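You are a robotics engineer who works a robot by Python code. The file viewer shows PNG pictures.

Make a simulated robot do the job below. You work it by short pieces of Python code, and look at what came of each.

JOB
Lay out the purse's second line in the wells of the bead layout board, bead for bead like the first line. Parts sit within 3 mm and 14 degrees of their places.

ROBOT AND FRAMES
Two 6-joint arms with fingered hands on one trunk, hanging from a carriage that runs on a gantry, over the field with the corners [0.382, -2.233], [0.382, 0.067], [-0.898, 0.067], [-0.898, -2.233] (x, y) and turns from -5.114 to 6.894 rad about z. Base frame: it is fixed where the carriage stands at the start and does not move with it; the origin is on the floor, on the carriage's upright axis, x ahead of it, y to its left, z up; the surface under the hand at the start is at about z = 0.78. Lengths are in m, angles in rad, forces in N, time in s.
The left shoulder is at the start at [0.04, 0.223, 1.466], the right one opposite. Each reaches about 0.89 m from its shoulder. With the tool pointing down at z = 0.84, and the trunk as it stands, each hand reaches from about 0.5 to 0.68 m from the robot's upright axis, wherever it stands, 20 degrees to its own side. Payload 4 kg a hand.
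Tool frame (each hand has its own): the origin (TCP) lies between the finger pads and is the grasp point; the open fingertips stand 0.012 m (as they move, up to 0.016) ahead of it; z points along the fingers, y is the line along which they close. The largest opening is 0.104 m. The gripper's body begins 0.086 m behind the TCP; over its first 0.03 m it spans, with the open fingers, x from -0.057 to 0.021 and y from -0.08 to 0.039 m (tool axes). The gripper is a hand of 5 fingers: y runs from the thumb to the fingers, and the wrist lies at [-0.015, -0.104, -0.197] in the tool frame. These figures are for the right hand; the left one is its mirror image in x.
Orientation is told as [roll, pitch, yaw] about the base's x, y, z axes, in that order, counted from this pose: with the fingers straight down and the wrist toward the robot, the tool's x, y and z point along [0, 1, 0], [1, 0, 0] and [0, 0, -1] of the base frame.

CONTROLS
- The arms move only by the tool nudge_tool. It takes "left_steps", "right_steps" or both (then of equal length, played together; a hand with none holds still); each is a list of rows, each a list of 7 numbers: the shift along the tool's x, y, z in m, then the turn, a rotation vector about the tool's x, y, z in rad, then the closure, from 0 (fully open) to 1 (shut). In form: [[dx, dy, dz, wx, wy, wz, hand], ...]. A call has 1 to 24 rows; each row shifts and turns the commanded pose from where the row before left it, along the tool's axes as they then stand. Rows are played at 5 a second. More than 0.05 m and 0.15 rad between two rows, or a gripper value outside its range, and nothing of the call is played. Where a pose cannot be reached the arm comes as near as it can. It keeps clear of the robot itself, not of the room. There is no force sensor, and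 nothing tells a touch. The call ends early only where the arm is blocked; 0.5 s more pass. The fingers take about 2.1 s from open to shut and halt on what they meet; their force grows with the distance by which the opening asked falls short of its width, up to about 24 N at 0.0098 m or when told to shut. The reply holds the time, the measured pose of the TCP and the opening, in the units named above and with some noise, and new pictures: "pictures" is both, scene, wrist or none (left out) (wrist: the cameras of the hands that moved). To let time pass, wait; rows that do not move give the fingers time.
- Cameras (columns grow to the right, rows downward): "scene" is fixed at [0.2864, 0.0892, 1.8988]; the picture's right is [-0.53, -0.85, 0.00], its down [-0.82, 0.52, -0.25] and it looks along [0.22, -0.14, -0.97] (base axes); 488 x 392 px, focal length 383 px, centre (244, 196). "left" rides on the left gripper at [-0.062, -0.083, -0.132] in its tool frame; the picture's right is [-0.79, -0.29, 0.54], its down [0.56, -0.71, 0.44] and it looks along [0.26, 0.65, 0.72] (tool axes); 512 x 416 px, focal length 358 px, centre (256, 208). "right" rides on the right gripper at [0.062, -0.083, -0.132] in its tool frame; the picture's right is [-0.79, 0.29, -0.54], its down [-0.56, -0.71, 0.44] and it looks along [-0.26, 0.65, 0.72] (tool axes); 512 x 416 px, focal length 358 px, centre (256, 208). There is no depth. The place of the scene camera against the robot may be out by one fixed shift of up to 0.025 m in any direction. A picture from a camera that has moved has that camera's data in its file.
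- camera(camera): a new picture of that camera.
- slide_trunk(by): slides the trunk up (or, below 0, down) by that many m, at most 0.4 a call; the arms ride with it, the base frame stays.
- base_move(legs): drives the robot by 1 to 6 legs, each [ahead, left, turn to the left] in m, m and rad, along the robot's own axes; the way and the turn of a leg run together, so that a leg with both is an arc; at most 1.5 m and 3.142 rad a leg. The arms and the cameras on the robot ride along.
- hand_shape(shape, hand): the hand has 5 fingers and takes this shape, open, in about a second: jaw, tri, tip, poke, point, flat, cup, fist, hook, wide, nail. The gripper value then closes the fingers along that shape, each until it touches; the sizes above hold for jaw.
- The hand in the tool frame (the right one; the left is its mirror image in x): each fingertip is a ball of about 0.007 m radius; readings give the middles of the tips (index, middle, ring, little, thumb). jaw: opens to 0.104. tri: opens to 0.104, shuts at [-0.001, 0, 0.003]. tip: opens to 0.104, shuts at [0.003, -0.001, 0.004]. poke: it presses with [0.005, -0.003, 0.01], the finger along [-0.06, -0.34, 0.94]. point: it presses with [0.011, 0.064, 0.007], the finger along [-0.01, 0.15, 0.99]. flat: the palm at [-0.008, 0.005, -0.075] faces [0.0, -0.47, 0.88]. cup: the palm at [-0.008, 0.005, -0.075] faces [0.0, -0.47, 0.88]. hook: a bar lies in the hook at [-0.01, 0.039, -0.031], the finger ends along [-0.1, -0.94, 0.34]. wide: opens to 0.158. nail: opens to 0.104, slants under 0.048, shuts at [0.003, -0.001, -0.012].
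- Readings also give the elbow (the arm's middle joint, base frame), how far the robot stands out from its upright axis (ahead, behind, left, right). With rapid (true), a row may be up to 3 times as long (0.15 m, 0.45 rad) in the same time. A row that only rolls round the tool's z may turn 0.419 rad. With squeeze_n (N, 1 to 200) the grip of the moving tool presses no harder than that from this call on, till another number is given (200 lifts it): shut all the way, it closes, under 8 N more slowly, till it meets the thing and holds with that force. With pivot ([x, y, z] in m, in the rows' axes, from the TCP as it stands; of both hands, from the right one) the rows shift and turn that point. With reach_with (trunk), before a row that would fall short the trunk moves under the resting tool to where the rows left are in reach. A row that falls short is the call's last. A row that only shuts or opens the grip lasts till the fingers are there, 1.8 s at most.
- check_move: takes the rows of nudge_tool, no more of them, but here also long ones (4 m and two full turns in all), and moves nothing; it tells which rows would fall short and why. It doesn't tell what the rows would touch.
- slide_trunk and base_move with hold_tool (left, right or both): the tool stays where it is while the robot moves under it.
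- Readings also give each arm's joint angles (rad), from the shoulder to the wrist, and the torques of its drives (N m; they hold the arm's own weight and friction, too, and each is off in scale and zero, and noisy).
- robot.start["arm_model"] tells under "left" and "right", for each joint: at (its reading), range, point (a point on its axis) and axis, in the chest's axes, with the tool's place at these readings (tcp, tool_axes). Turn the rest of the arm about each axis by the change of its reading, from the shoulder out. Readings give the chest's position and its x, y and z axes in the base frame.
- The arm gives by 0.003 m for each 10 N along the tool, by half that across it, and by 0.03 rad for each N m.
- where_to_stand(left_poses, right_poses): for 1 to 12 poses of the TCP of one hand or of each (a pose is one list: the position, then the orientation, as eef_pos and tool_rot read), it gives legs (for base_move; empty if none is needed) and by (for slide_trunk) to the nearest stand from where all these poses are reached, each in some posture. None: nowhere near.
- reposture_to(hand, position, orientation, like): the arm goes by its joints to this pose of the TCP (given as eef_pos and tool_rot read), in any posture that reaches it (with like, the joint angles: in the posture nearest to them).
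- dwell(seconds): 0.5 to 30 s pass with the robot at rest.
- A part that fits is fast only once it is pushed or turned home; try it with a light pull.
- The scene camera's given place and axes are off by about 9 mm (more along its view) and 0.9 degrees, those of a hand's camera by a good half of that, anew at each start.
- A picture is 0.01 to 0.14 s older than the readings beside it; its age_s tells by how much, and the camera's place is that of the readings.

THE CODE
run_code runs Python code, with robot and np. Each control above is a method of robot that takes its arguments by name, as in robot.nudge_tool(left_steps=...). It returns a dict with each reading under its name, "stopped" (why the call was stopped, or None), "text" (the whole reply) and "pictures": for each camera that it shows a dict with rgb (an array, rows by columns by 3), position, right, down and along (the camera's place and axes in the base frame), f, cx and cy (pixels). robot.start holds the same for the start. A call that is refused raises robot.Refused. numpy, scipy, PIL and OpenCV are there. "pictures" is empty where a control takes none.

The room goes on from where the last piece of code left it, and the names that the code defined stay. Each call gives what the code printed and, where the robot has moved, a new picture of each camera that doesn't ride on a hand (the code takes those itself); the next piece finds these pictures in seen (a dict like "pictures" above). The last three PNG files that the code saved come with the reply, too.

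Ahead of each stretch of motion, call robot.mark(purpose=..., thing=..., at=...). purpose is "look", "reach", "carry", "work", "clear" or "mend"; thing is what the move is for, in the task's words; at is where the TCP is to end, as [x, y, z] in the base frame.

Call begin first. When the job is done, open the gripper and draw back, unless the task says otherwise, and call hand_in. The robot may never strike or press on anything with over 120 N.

Request:
begin()

```text
The code runs in /workdir/runs/start0.
clock: 0.0
left_eef_pos: [0.5928, 0.4251, 1.0304]
left_tool_rot: [0.0, -0.001, -0.002]
left_width: 0.1036
left_shape: jaw
left_fingertips: [[-0.0114, 0.058, 0.0026], [0.0103, 0.0586, 0.0041], [0.0317, 0.0589, -0.0002], [0.0548, 0.0554, -0.0184], [-0.0001, -0.0589, 0.0026]]
left_joint angles: [0.377, 0.38, 0.0, 1.438, 0.398, -1.178, -0.052]
left_joint torques: [13.49, 7.86, -1.2, 7.5, -0.81, 0.63, 0.09]
left_elbow: [0.1858, 0.3513, 1.18]
right_eef_pos: [0.3719, -0.3705, 1.109]
right_tool_rot: [0.001, 0.0, 0.001]
right_width: 0.1034
right_shape: jaw
right_fingertips: [[0.011, 0.0572, 0.0034], [-0.01, 0.0592, 0.0046], [-0.0302, 0.0592, -0.0003], [-0.0546, 0.0546, -0.0181], [-0.0004, -0.0589, 0.0023]]
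right_joint angles: [-0.625, 1.229, 0.0, 2.395, 0.347, -0.956, 1.009]
right_joint torques: [5.42, 9.58, 0.88, 4.1, -1.17, 0.45, 0.01]
right_elbow: [-0.0042, -0.5473, 1.3573]
trunk travel left (down, up): [-0.639, 0.161]
robot x, y, heading: [-0.0019, 0.001, -0.0]
stands out: [0.668, 0.094, 0.487, 0.627]
chest position: [0.0001, 0.0009, 1.4652]
chest axes: [[1.0, 0.0, 0.0], [0.0, 1.0, 0.0], [0.0, 0.0, 1.0]]
at 0 s; pictures: scene
```

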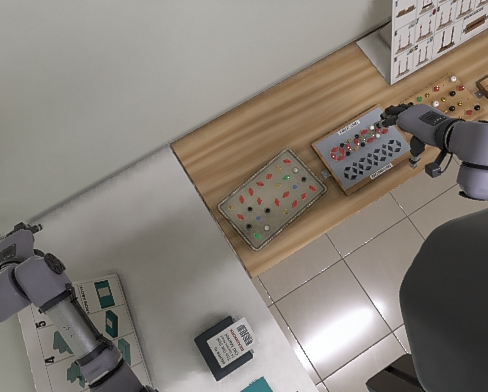

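```python
from PIL import Image
import cv2, json
print(robot.start.keys())
print(robot.start['text'])
print(robot.start['arm_model'])
P={}
for c in ['scene','left','right']:
    r=robot.camera(camera=c)
    p=r['pictures'][c]; P[c]=p
    print(c,{k:v for k,v in p.items() if k!='rgb'})
    Image.fromarray(p['rgb']).resize((p['rgb'].shape[1]*3,p['rgb'].shape[0]*3),Image.BICUBIC).save(f'{c}0.png')
```

```text
dict_keys(['stopped', 'text', 'clock', 'left_eef_pos', 'left_tool_rot', 'left_width', 'left_shape', 'left_fingertips', 'left_joint angles', 'left_joint torques', 'left_elbow', 'right_eef_pos', 'right_tool_rot', 'right_width', 'right_shape', 'right_fingertips', 'right_joint angles', 'right_joint torques', 'right_elbow', 'trunk travel left (down, up)', 'robot x, y, heading', 'stands out', 'chest position', 'chest axes', 'pictures', 'arm_model'])
clock: 0.0
left_eef_pos: [0.5928, 0.4251, 1.0304]
left_tool_rot: [0.0, -0.001, -0.002]
left_width: 0.1036
left_shape: jaw
left_fingertips: [[-0.0114, 0.058, 0.0026], [0.0103, 0.0586, 0.0041], [0.0317, 0.0589, -0.0002], [0.0548, 0.0554, -0.0184], [-0.0001, -0.0589, 0.0026]]
left_joint angles: [0.377, 0.38, 0.0, 1.438, 0.398, -1.178, -0.052]
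left_joint torques: [13.49, 7.86, -1.2, 7.5, -0.81, 0.63, 0.09]
left_elbow: [0.1858, 0.3513, 1.18]
right_eef_pos: [0.3719, -0.3705, 1.109]
right_tool_rot: [0.001, 0.0, 0.001]
right_width: 0.1034
right_shape: jaw
right_fingertips: [[0.011, 0.0572, 0.0034], [-0.01, 0.0592, 0.0046], [-0.0302, 0.0592, -0.0003], [-0.0546, 0.0546, -0.0181], [-0.0004, -0.0589, 0.0023]]
right_joint angles: [-0.625, 1.229, 0.0, 2.395, 0.347, -0.956, 1.009]
right_joint torques: [5.42, 9.58, 0.88, 4.1, -1.17, 0.45, 0.01]
right_elbow: [-0.0042, -0.5473, 1.3573]
trunk travel left (down, up): [-0.639, 0.161]
robot x, y, heading: [-0.0019, 0.001, -0.0]
stands out: [0.668, 0.094, 0.487, 0.627]
chest position: [0.0001, 0.0009, 1.4652]
chest axes: [[1.0, 0.0, 0.0], [0.0, 1.0, 0.0], [0.0, 0.0, 1.0]]
{'left': {'at': [0.37612, 0.38083, 0.0, 1.4385, 0.39811, -1.17862, -0.05306], 'range': [[-1.15192, 2.96706], [-0.40143, 2.56563], [0.0, 0.0], [0.03491, 2.51327], [-2.86234, 2.86234], [-2.00713, 2.00713], [-3.00197, 3.00197]], 'point': [[0.04, 0.1524, 0.0], [0.04, 0.223, 0.0], [0.0752, 0.2614, -0.0891], [0.1855, 0.3509, -0.286], [0.2876, 0.3669, -0.2886], [0.4881, 0.4397, -0.2381], [0.5212, 0.4397, -0.282]], 'axis': [[0.0, -1.0, 0.0], [0.9301, 0.0, 0.3674], [0.0, 0.0, 0.0], [0.1366, -0.9284, -0.3457], [-0.9669, -0.049, -0.2503], [0.0424, -0.9986, 0.032], [-0.6019, 0.0, 0.7986]], 'slides': [False, False, False, False, False, False, False], 'tcp': [0.5925, 0.4247, -0.4353], 'tool_axes': [[0.0, 1.0, 0.0], [1.0, 0.0, 0.0001], [0.0001, 0.0, -1.0]]}, 'right': {'at': [-0.62553, 1.22906, 0.0, 2.39407, 0.34732, -0.95574, 1.00845], 'range': [[-1.15192, 2.96706], [-0.40143, 2.56563], [0.0, 0.0], [0.03491, 2.51327], [-2.86234, 2.86234], [-2.00713, 2.00713], [-3.00197, 3.00197]], 'point': [[0.04, -0.1523, 0.0], [0.04, -0.223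, 0.0], [0.0197, -0.3203, -0.028], [-0.003, -0.5472, -0.1112], [0.0797, -0.4983, -0.1494], [0.2679, -0.3866, -0.1593], [0.301, -0.3866, -0.2033]], 'axis': [[0.0, -1.0, 0.0], [-0.8107, 0.0, 0.5855], [0.0, 0.0, 0.0], [0.5517, -0.3351, 0.7638], [0.695, 0.691, -0.1989], [0.6757, -0.5331, 0.5092], [0.6018, -0.0001, -0.7987]], 'slides': [False, False, False, False, False, False, False], 'tcp': [0.3724, -0.3716, -0.3566], 'tool_axes': [[0.0, 1.0, -0.0002], [1.0, 0.0, -0.0001], [-0.0001, -0.0002, -1.0]]}}
scene {'position': array([0.2864, 0.0892, 1.8988]), 'right': array([-0.5341, -0.8454,  0.    ]), 'down': array([-0.8176,  0.5165, -0.2544]), 'along': array([ 0.2151, -0.1359, -0.9671]), 'f': 383.0, 'cx': 244.0, 'cy': 196.0, 'age_s': 0.091}
left {'position': array([0.5093, 0.3632, 1.1636]), 'right': array([-0.2881, -0.7881, -0.544 ]), 'down': array([-0.706 ,  0.5586, -0.4354]), 'along': array([ 0.647 ,  0.2585, -0.7173]), 'f': 357.8, 'cx': 256.0, 'cy': 208.0, 'age_s': 0.017}
right {'position': array([ 0.2896, -0.3113,  1.2419]), 'right': array([ 0.2866, -0.7894,  0.5429]), 'down': array([-0.7065, -0.5568, -0.4367]), 'along': array([ 0.647 , -0.2585, -0.7174]), 'f': 357.8, 'cx': 256.0, 'cy': 208.0, 'age_s': 0.03}
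at 0 s; pictures: scene0.png, left0.png, right0.png
```

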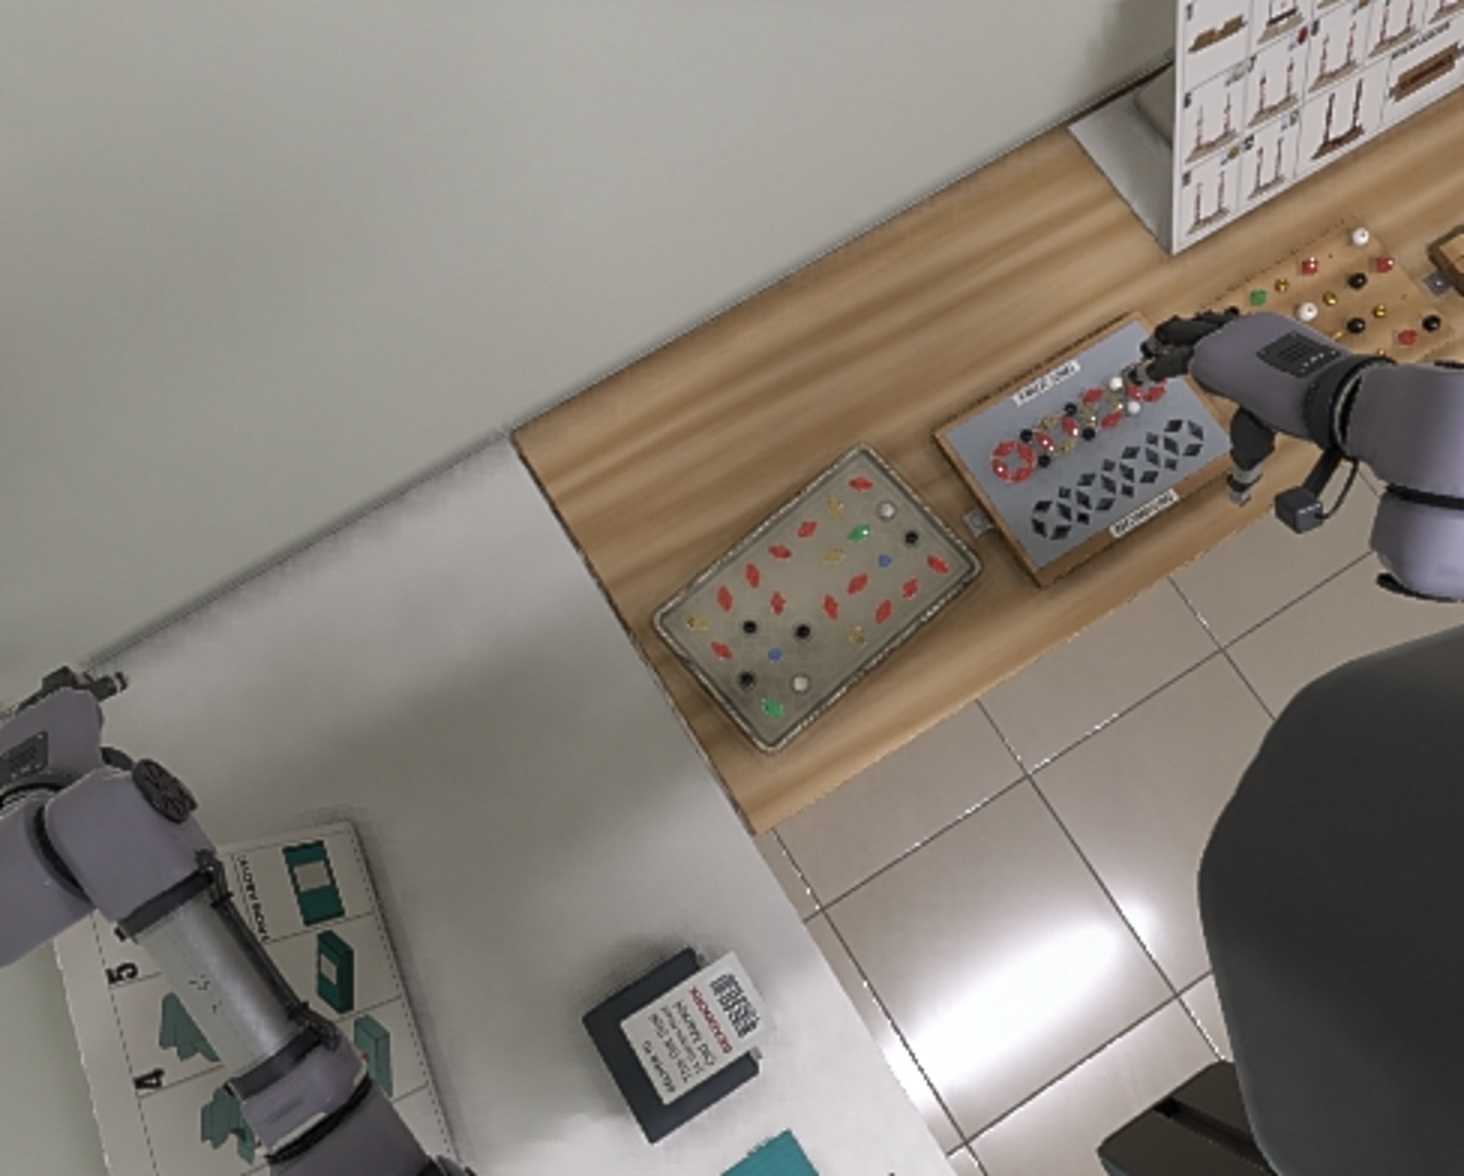

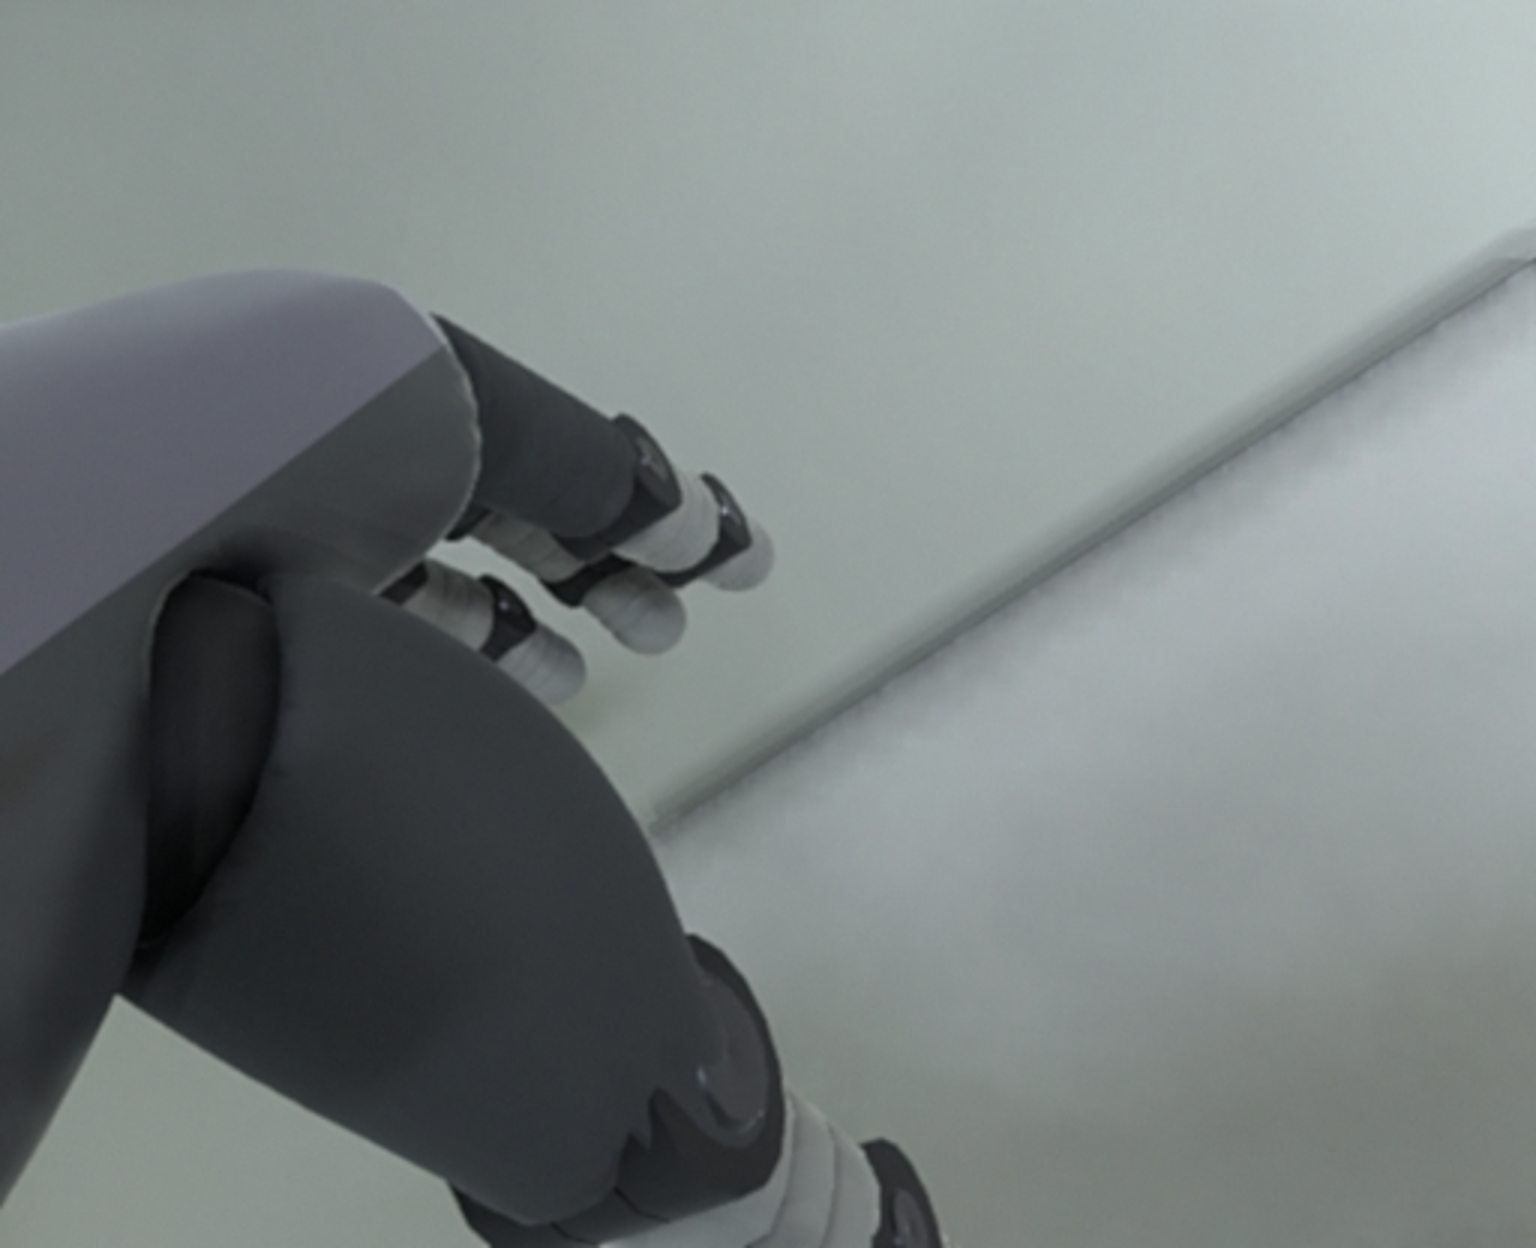

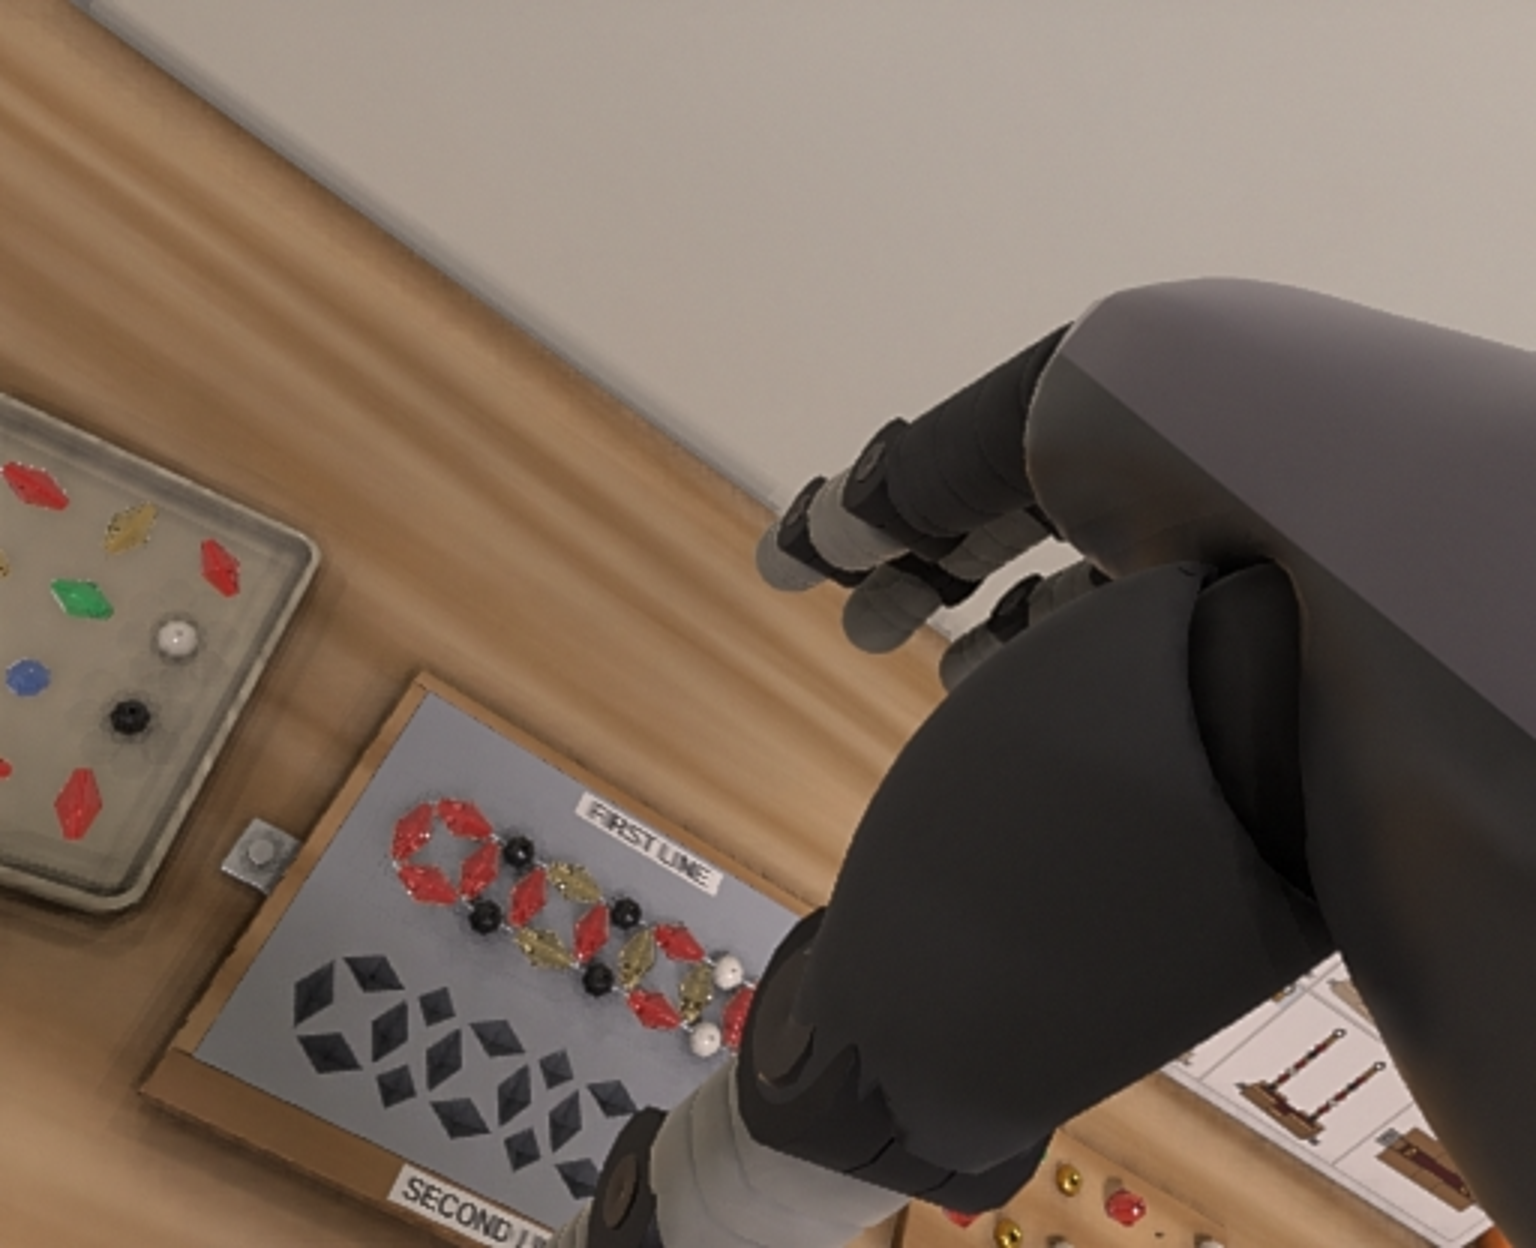

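```python
def avg(c,n=8):
    ps=[robot.camera(camera=c)['pictures'][c] for _ in range(n)]
    p=dict(ps[0]); p['rgb']=np.mean([q['rgb'].astype(float) for q in ps],0)
    for k in ['position','right','down','along']: p[k]=np.mean([q[k] for q in ps],0)
    p['all']=ps
    return p
def crop(p,x0,y0,x1,y1,s,name,gain=1.0):
    im=np.clip(p['rgb'][y0:y1,x0:x1]*gain,0,255).astype(np.uint8)
    Image.fromarray(im).resize(((x1-x0)*s,(y1-y0)*s),Image.LANCZOS).save(name)
S0=avg('scene',12); R0=avg('right',12)
print([q['position'] for q in R0['all'][:4]],[q['along'] for q in R0['all'][:4]])
print(np.std([q['rgb'].astype(float) for q in S0['all']],0).mean())
crop(S0,300,90,430,205,10,'a.png')
crop(S0,210,140,335,260,10,'b.png')
crop(R0,30,210,290,416,6,'c.png')
```

```text
[array([ 0.2896, -0.3113,  1.2419]), array([ 0.2896, -0.3113,  1.2419]), array([ 0.2896, -0.3113,  1.2419]), array([ 0.2896, -0.3113,  1.2419])] [array([ 0.647 , -0.2585, -0.7174]), array([ 0.647 , -0.2585, -0.7174]), array([ 0.647 , -0.2585, -0.7174]), array([ 0.647 , -0.2585, -0.7174])]
0.7162286386295466
at 0 s; pictures: a.png, b.png, c.png
```

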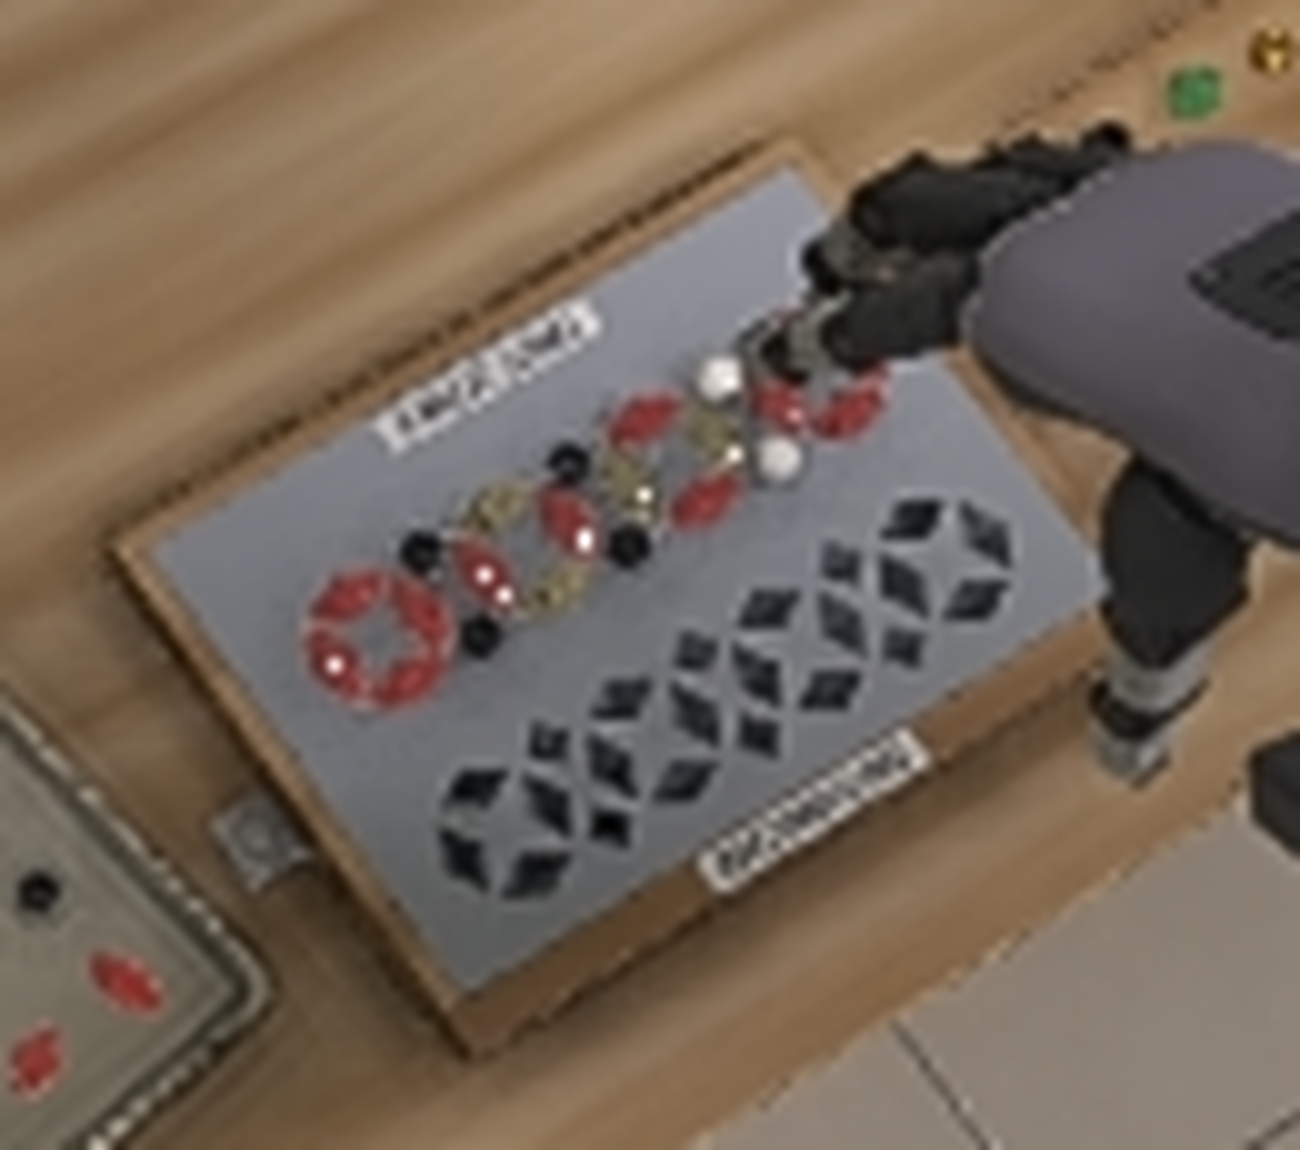

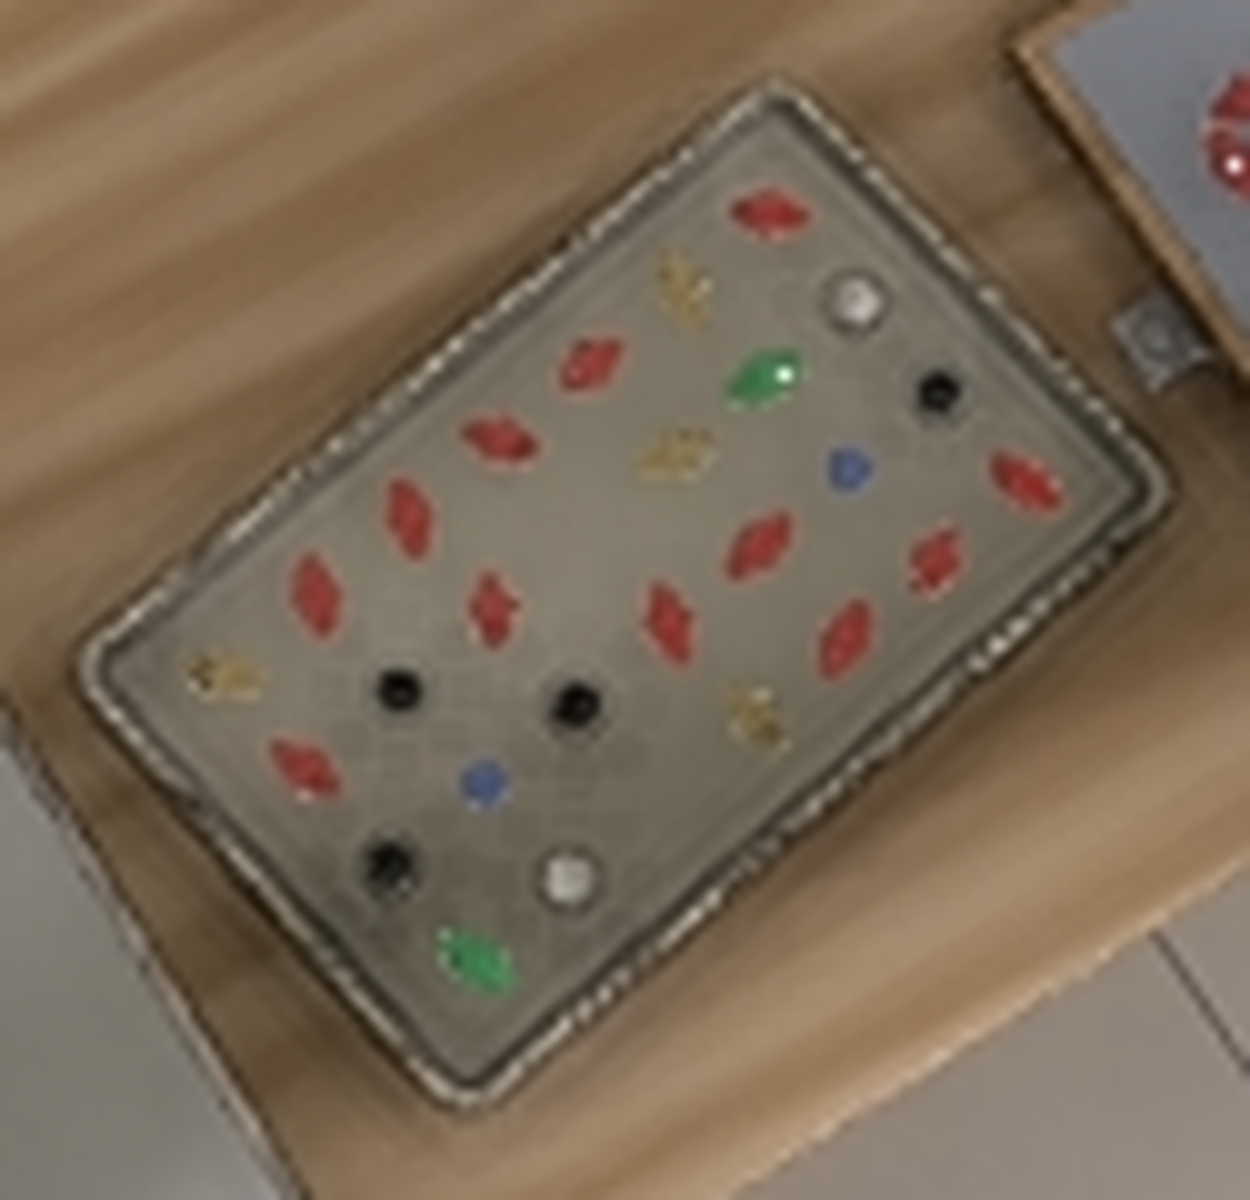

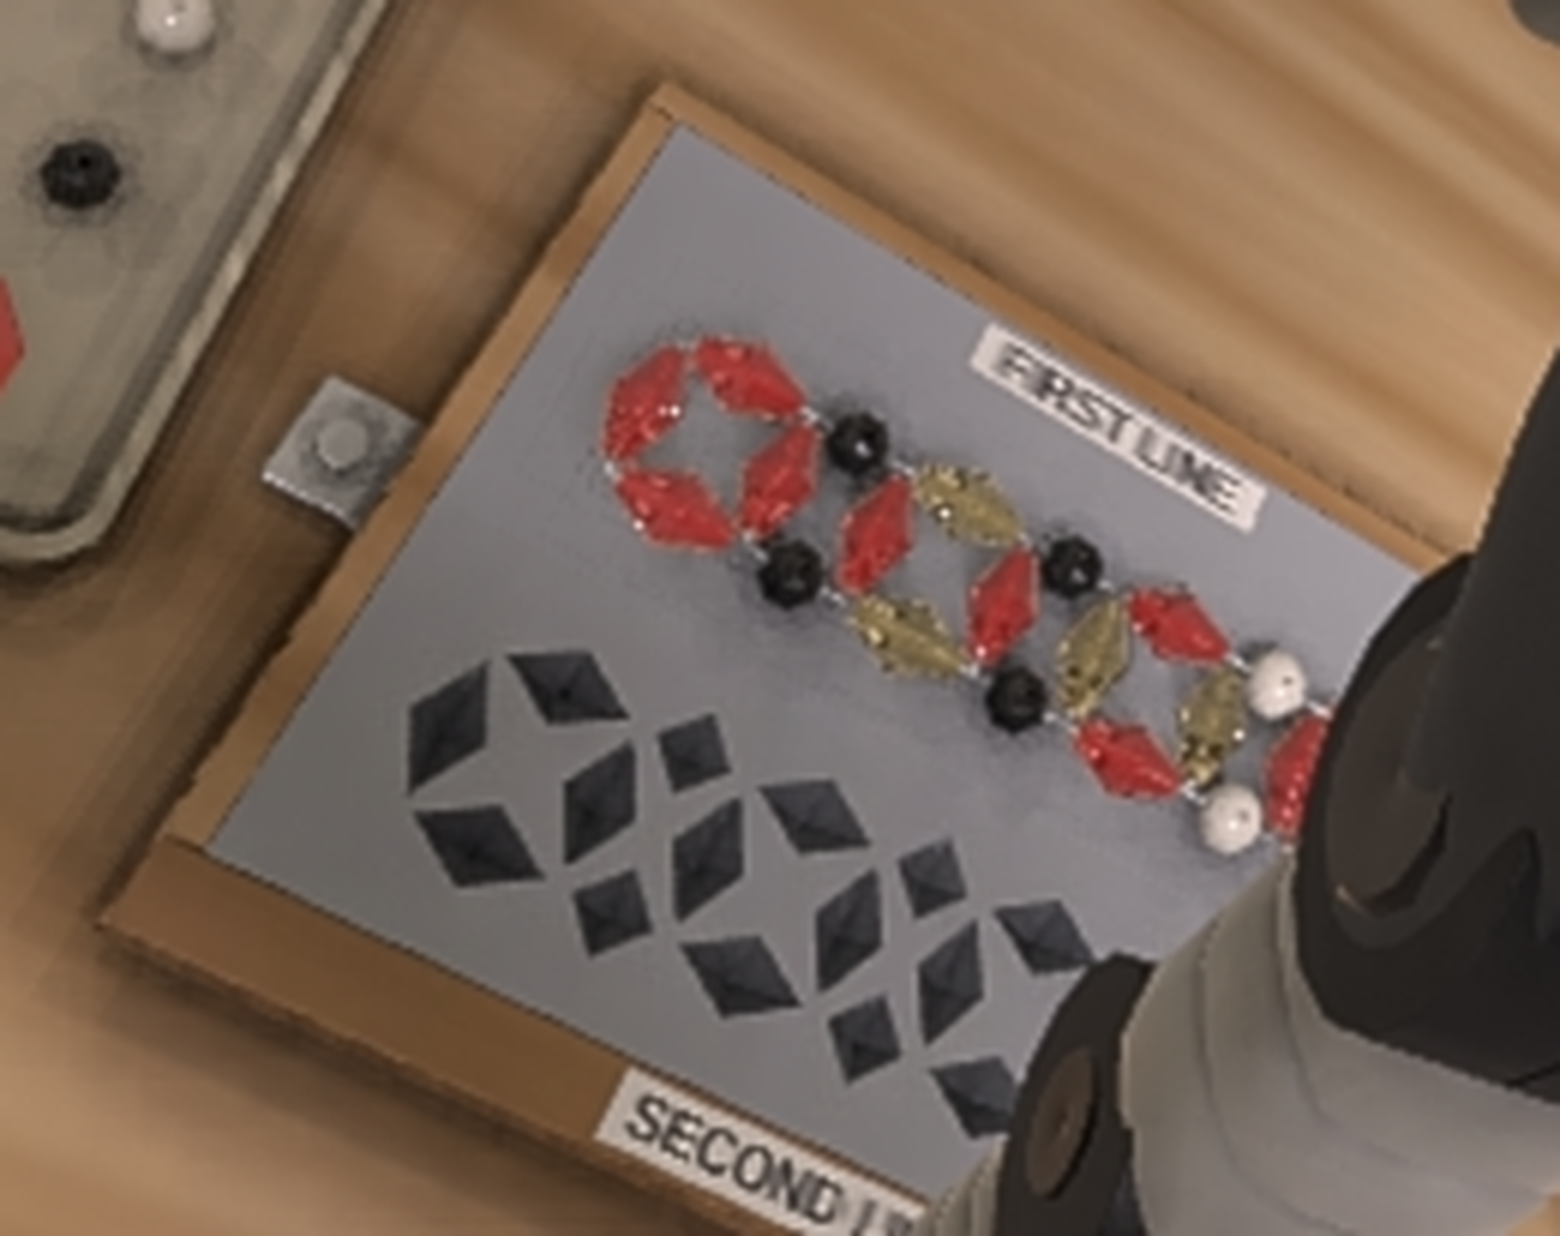

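```python
def ray(p,u,v):
    d=p['along']+p['right']*(u-p['cx'])/p['f']+p['down']*(v-p['cy'])/p['f']
    return np.array(p['position']),d/np.linalg.norm(d)
def tri(rs):
    A=np.zeros((3,3));b=np.zeros(3)
    for o,d in rs:
        M=np.eye(3)-np.outer(d,d);A+=M;b+=M@o
    X=np.linalg.solve(A,b)
    return X,[np.linalg.norm(np.cross(X-o,d)) for o,d in rs]
def onz(p,u,v,z):
    o,d=ray(p,u,v);return o+d*(z-o[2])/d[2]
pairs={'bTL':((300+155/10,90+550/10),(30+680/6,210+125/6)),
'bBL':((300+465/10,90+990/10),(30+210/6,210+850/6)),
'w1':((300+465/10,90+857/10),(30+448/6,210+727/6)),
'wr':((300+760/10,90+735/10),(30+864/6,210+1038/6)),
'white1':((300+720/10,90+380/10),(30+1278/6,210+685/6)),
'black1':((300+423/10,90+555/10),(30+857/6,210+445/6)),
'screw':((300+260/10,90+840/10),(30+342/6,210+445/6)),
'twhite':((210+855/10,140+300/10),(177/3,638/3)),
'tblack':((210+938/10,140+392/10),(130/3,717/3)),
'tblue':((210+850/10,140+468/10),(27/3,677/3)),
'tcorner':((210+775/10,140+85/10),(318/3,548/3)),
}
for k,(a,b) in pairs.items():
    X,e=tri([ray(S0,*a),ray(R0,*b)]);print(k,X.round(4),np.round(e,4), onz(R0,*b,0.79).round(4))
```

```text
bTL [ 0.5489 -0.3378  0.7874] [0.0061 0.0061] [ 0.542  -0.3337  0.79  ]
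bBL [ 0.3786 -0.3368  0.7885] [0.0085 0.0085] [ 0.37   -0.3345  0.79  ]
w1 [ 0.4149 -0.3631  0.7823] [0.0074 0.0074] [ 0.406  -0.3592  0.79  ]
wr [ 0.4032 -0.4764  0.7553] [0.0058 0.0058] [ 0.3905 -0.4611  0.79  ]
white1 [ 0.5079 -0.5323  0.7725] [0.0016 0.0016] [ 0.499  -0.5224  0.79  ]
black1 [ 0.5052 -0.4103  0.7814] [0.0051 0.0051] [ 0.4971 -0.4047  0.79  ]
screw [ 0.4545 -0.3162  0.7744] [0.007 0.007] [ 0.4426 -0.3131  0.79  ]
twhite [ 0.5117 -0.2395  0.7864] [0.0084 0.0084] [ 0.5018 -0.2366  0.79  ]
tblack [ 0.474  -0.2454  0.7846] [0.0083 0.0083] [ 0.4638 -0.2432  0.79  ]
tblue [ 0.4671 -0.2085  0.7882] [0.0089 0.0089] [ 0.4577 -0.2062  0.79  ]
tcorner [ 0.5858 -0.2589  0.7831] [0.0069 0.0069] [ 0.5748 -0.256   0.79  ]
at 0 s; pictures: none, as the robot has not moved
```

```python
def proj(p,X):
    X=np.asarray(X,float)-p['position']
    z=X@p['along'];return np.stack([p['cx']+p['f']*(X@p['right'])/z,p['cy']+p['f']*(X@p['down'])/z],-1)
def ortho(p,z,x0,x1,y0,y1,res=0.0005,grid=0.05):
    # up = +x, right = -y
    xs=np.arange(x1,x0,-res);ys=np.arange(y1,y0,-res)
    XX,YY=np.meshgrid(xs,ys,indexing='ij')
    uv=proj(p,np.stack([XX,YY,np.full_like(XX,z)],-1))-0.5
    im=cv2.remap(p['rgb'].astype(np.float32),uv[...,0].astype(np.float32),uv[...,1].astype(np.float32),cv2.INTER_CUBIC)
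    im=np.ascontiguousarray(np.clip(im,0,255).astype(np.uint8))
    if grid:
        for x in np.arange(np.ceil(x0/grid)*grid,x1,grid):
            r=int(round((x1-x)/res));cv2.line(im,(0,r),(12,r),(255,255,0),1);cv2.putText(im,f'{x:.2f}',(14,r+4),0,0.4,(255,255,0),1)
        for y in np.arange(np.ceil(y0/grid)*grid,y1,grid):
            c=int(round((y1-y)/res));cv2.line(im,(c,0),(c,12),(255,255,0),1);cv2.putText(im,f'{y:.2f}',(c-18,24),0,0.4,(255,255,0),1)
    return im
Image.fromarray(ortho(S0,0.785,0.25,0.8,-0.9,0.1,0.0007)).save('a.png')
Image.fromarray(ortho(R0,0.79,0.33,0.62,-0.6,-0.15,0.0003)).save('b.png')
```

```text
at 0 s; pictures: a.png, b.png
```

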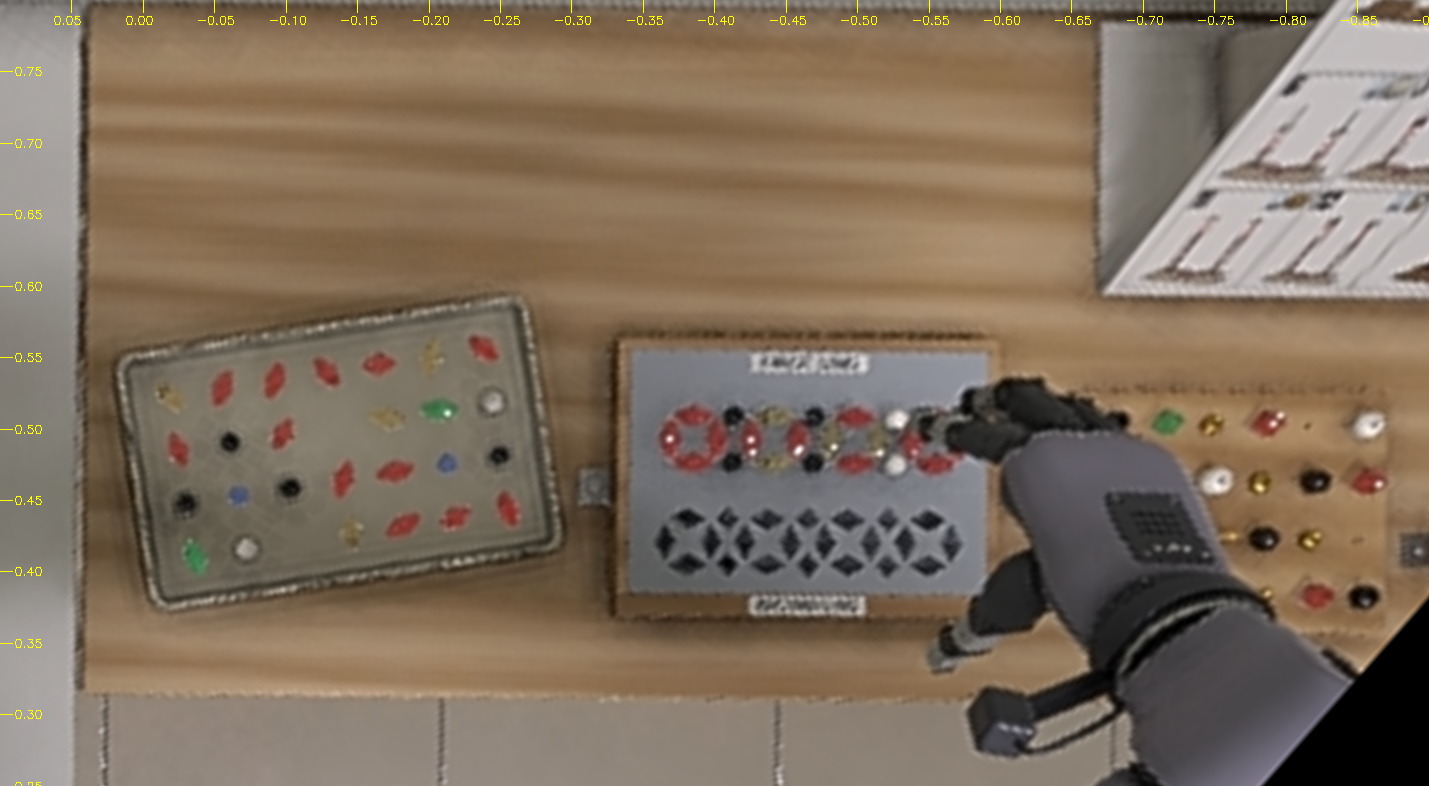

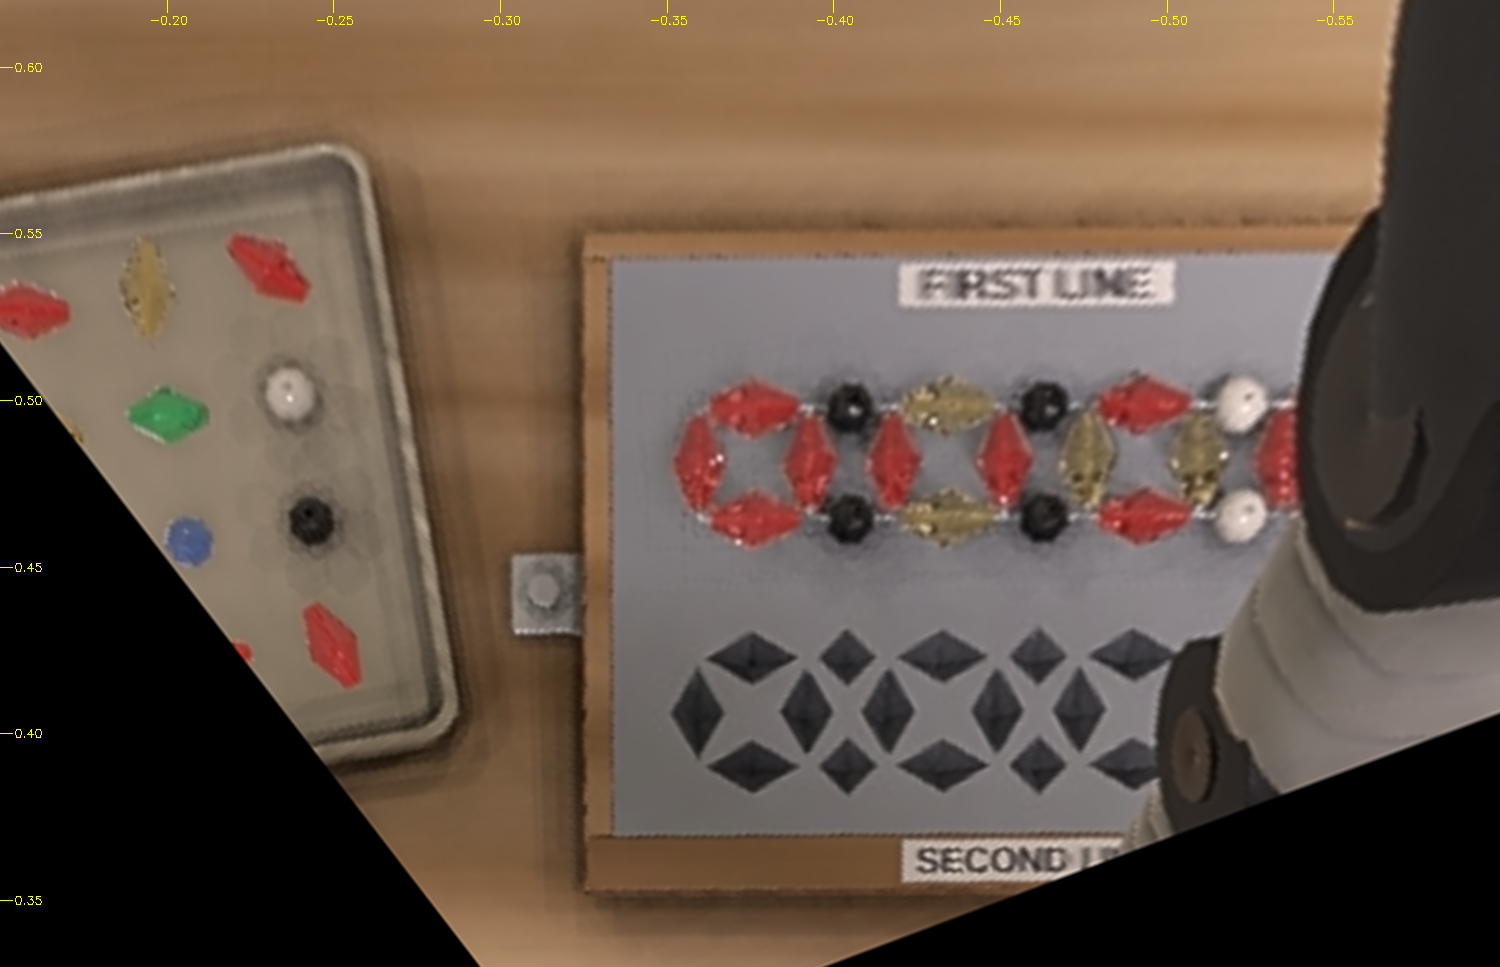

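```python
from scipy.spatial.transform import Rotation as Rot
from scipy.optimize import least_squares
for i in range(4):
    r=robot.camera(camera='right'); print(r.keys() if i==0 else '', r.get('right_eef_pos'), r['pictures']['right']['position'])
print(r['text'])
AM=robot.start['arm_model']['right']
q0=np.array(AM['at']);PT=np.array(AM['point']);AX=np.array(AM['axis']);RG=np.array(AM['range'])
RB=np.array([[0,1,0],[1,0,0],[0,0,-1.]]).T
def Rof(rpy): return Rot.from_euler('xyz',rpy).as_matrix()@RB
def rpyof(R): return Rot.from_matrix(R@RB.T).as_euler('xyz')
def fk(q,pts=False):
    R=np.eye(3);t=np.zeros(3);out=[]
    for i in range(7):
        out.append(R@PT[i]+t)
        if i==2: continue
        Ri=Rot.from_rotvec(AX[i]/np.linalg.norm(AX[i])*(q[i]-q0[i])).as_matrix()
        t=t+R@(PT[i]-Ri@PT[i]);R=R@Ri
    p=R@np.array(AM['tcp'])+t;Rt=R@np.array(AM['tool_axes']).T
    return (p,Rt,out) if pts else (p,Rt)
idx=[0,1,3,4,5,6]
def ik(p,R,qs):
    q=np.array(qs,float)
    for it in range(40):
        Rr=np.eye(3);t=np.zeros(3);O=[];A=[]
        for i in idx:
            a=AX[i]/np.linalg.norm(AX[i]);O.append(Rr@PT[i]+t);A.append(Rr@a)
            th=q[i]-q0[i];K=np.array([[0,-a[2],a[1]],[a[2],0,-a[0]],[-a[1],a[0],0]])
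            Ri=np.eye(3)+np.sin(th)*K+(1-np.cos(th))*K@K
            t=t+Rr@(PT[i]-Ri@PT[i]);Rr=Rr@Ri
        pp=Rr@np.array(AM['tcp'])+t;Rt=Rr@np.array(AM['tool_axes']).T
        e=np.r_[p-pp,0.3*Rot.from_matrix(R@Rt.T).as_rotvec()]
        if np.linalg.norm(e)<2e-4:break
        A=np.array(A);J=np.vstack([np.cross(A,pp-np.array(O)).T,0.3*A.T])
        dq=np.linalg.solve(J.T@J+1e-4*np.eye(6),J.T@e);dq*=min(1,0.4/np.abs(dq).max())
        q[idx]=np.clip(q[idx]+dq,RG[idx,0],RG[idx,1])
    return q,np.linalg.norm(e),np.linalg.svd(J)[1][-1] if it>0 else 0
np.set_printoptions(precision=4,suppress=True,linewidth=160)
pts=[(0.52,-0.02),(0.44,-0.03),(0.41,-0.07),(0.55,-0.23),(0.43,-0.25),(0.41,-0.36),(0.41,-0.57)]
for bx,by,cz in [(0,0,1.465),(0,0,1.35),(0,0,1.25),(-0.1,0,1.3),(-0.1,-0.1,1.3),(0,-0.1,1.3),(-0.1,-0.15,1.25)]:
    print('stand',bx,by,cz)
    for x,y in pts:
        s=''
        for yaw in range(-60,151,15):
            ok=True;m=9
            for z in (0.785,0.86):
                q,e,sv=ik(np.array([x-bx,y-by,z-cz]),Rof([0,0,np.radians(yaw)]),[0.2,0.5,0,1.5,0.3,-1.0,0.3])
                ok&=e<1e-3;m=min(m,sv)
            s+=(' %3d'%int(m*1000) if ok else '   .')
        print((x,y),s)
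```

```text
dict_keys(['stopped', 'text', 'taken', 'pictures']) None [ 0.2896 -0.3113  1.2419]
 None [ 0.2896 -0.3113  1.2419]
 None [ 0.2896 -0.3113  1.2419]
 None [ 0.2896 -0.3113  1.2419]
taken
stand 0 0 1.465
(0.52, -0.02)    .   .   .   .   .   .  57  54  13   .   .   .   .   .   .
(0.44, -0.03)    .   .   .   .   .   .   .   . 103  85  60  16   .   .   .
(0.41, -0.07)    .   .   .   .   .   . 100 120 118 106  91  68  38   .   .
(0.55, -0.23)    .  34  40  40  57  68  55  14   .   .   .   .   .   .   .
(0.43, -0.25)   88  78  67  68  85  99 101 102  95  80  59  28   .   .   .
(0.41, -0.36)   90  80  73  78  86  84  84  82  72  56  21   .   .   .   .
(0.41, -0.57)   61  61  51  42  29   .   .   .   .   .   .   .   .   .   .
stand 0 0 1.35
(0.52, -0.02)    .   .   .   .   .   .   .   . 120 105  81  51   .   .   .
(0.44, -0.03)    .   .   .   .   .   .   .   .   .   . 127 115  97   .   .
(0.41, -0.07)    .   .   .   .   .   .   .   . 116 116 117 122   .   .   .
(0.55, -0.23)  102 104 103 108 120 132 128 115  98  76  49   .   .   .   .
(0.43, -0.25)  120 112 109 117 121 117 113 112 117 123 122 110   .   .   .
(0.41, -0.36)  127 122 122 116 110 105 101 101 104 106 100  90   .   .   .
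(0.41, -0.57)  112 105  90  79  69  69  66  50  16   .   .   .   .   .   .
stand 0 0 1.25
(0.52, -0.02)    .   .   .   .   .   .   .   .   .   . 122 103   .   .   .
(0.44, -0.03)    .   .   .   .   .   .   .   .   .   .   .   .   .   .   .
(0.41, -0.07)    .   .   .   .   .   .   .   .   .   .   .   .   .   .   .
(0.55, -0.23)  131 131 129 133 130 127 126 130 133 115  96   .   .   .   .
(0.43, -0.25)    . 109 104  98  91  84  81  81  88  94 102   .   .   .   .
(0.41, -0.36)  109  97  85  74  65  58  55  59  67  77  88  94   .   .   .
(0.41, -0.57)   58  32   .   .   .   .  15  42  55  52  37   .   .   .   .
stand -0.1 0 1.3
(0.52, -0.02)    .   .   .   .   .   .   .  93  70  29   .   .   .   .   .
(0.44, -0.03)    .   .   .   .   .   .   .   . 128 113  92  70  27   .   .
(0.41, -0.07)    .   .   .   .   .   .   . 130 131 131 115  97   .   .   .
(0.55, -0.23)   57  78  91  98 107 105  89  69  23   .   .   .   .   .   .
(0.43, -0.25)  125 123 122 127 133 131 130 131 125 108  89  70   .   .   .
(0.41, -0.36)  133 132 131 128 123 120 119 116 103  88  70  48   .   .   .
(0.41, -0.57)  111 117 108  93  81  68  47   .   .   .   .   .   .   .   .
stand -0.1 -0.1 1.3
(0.52, -0.02)    .   .   .   .   .   .   .   .   .   .   .   .   .   .   .
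(0.44, -0.03)    .   .   .   .   .   .   .   .   .   .   .   .   .   .   .
(0.41, -0.07)    .   .   .   .   .   .   .   .   .   .   .   .   .   .   .
(0.55, -0.23)   16  59  77  83  92 104  93  77  41   .   .   .   .   .   .
(0.43, -0.25)    .   .   .   . 123 132 132 134 137 121 102  83   .   .   .
(0.41, -0.36)  129 125 124 129 128 124 123 124 130 116  99  82   .   .   .
(0.41, -0.57)  130 131 126 120 113 101  93  80  62  30   .   .   .   .   .
stand 0 -0.1 1.3
(0.52, -0.02)    .   .   .   .   .   .   .   .   .   .   .   .   .   .   .
(0.44, -0.03)    .   .   .   .   .   .   .   .   .   .   .   .   .   .   .
(0.41, -0.07)    .   .   .   .   .   .   .   .   .   .   .   .   .   .   .
(0.55, -0.23)    .   .   .   .   . 133 138 140 130 111  89  67  28   .   .
(0.43, -0.25)    .   .   .   .   .   . 104 101 101 105 107   .   .   .   .
(0.41, -0.36)  120 114 111 105  99  93  90  90  95 100 107   .   .   .   .
(0.41, -0.57)  104  93  82  71  61  56  58  64  72  77  74  65   .   .   .
stand -0.1 -0.15 1.25
(0.52, -0.02)    .   .   .   .   .   .   .   .   .   .   .   .   .   .   .
(0.44, -0.03)    .   .   .   .   .   .   .   .   .   .   .   .   .   .   .
(0.41, -0.07)    .   .   .   .   .   .   .   .   .   .   .   .   .   .   .
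(0.55, -0.23)    .   .   .   .   . 110 109  97  73  36   .   .   .   .   .
(0.43, -0.25)    .   .   .   .   .   . 125 125 127 133 122   .   .   .   .
(0.41, -0.36)    .   . 125 120 118 114 111 111 118 125 122   .   .   .   .
(0.41, -0.57)  133 121 115 108 103  99  99  97  94  80  63   .   .   .   .
at 0 s; pictures: none, as the robot has not moved
```

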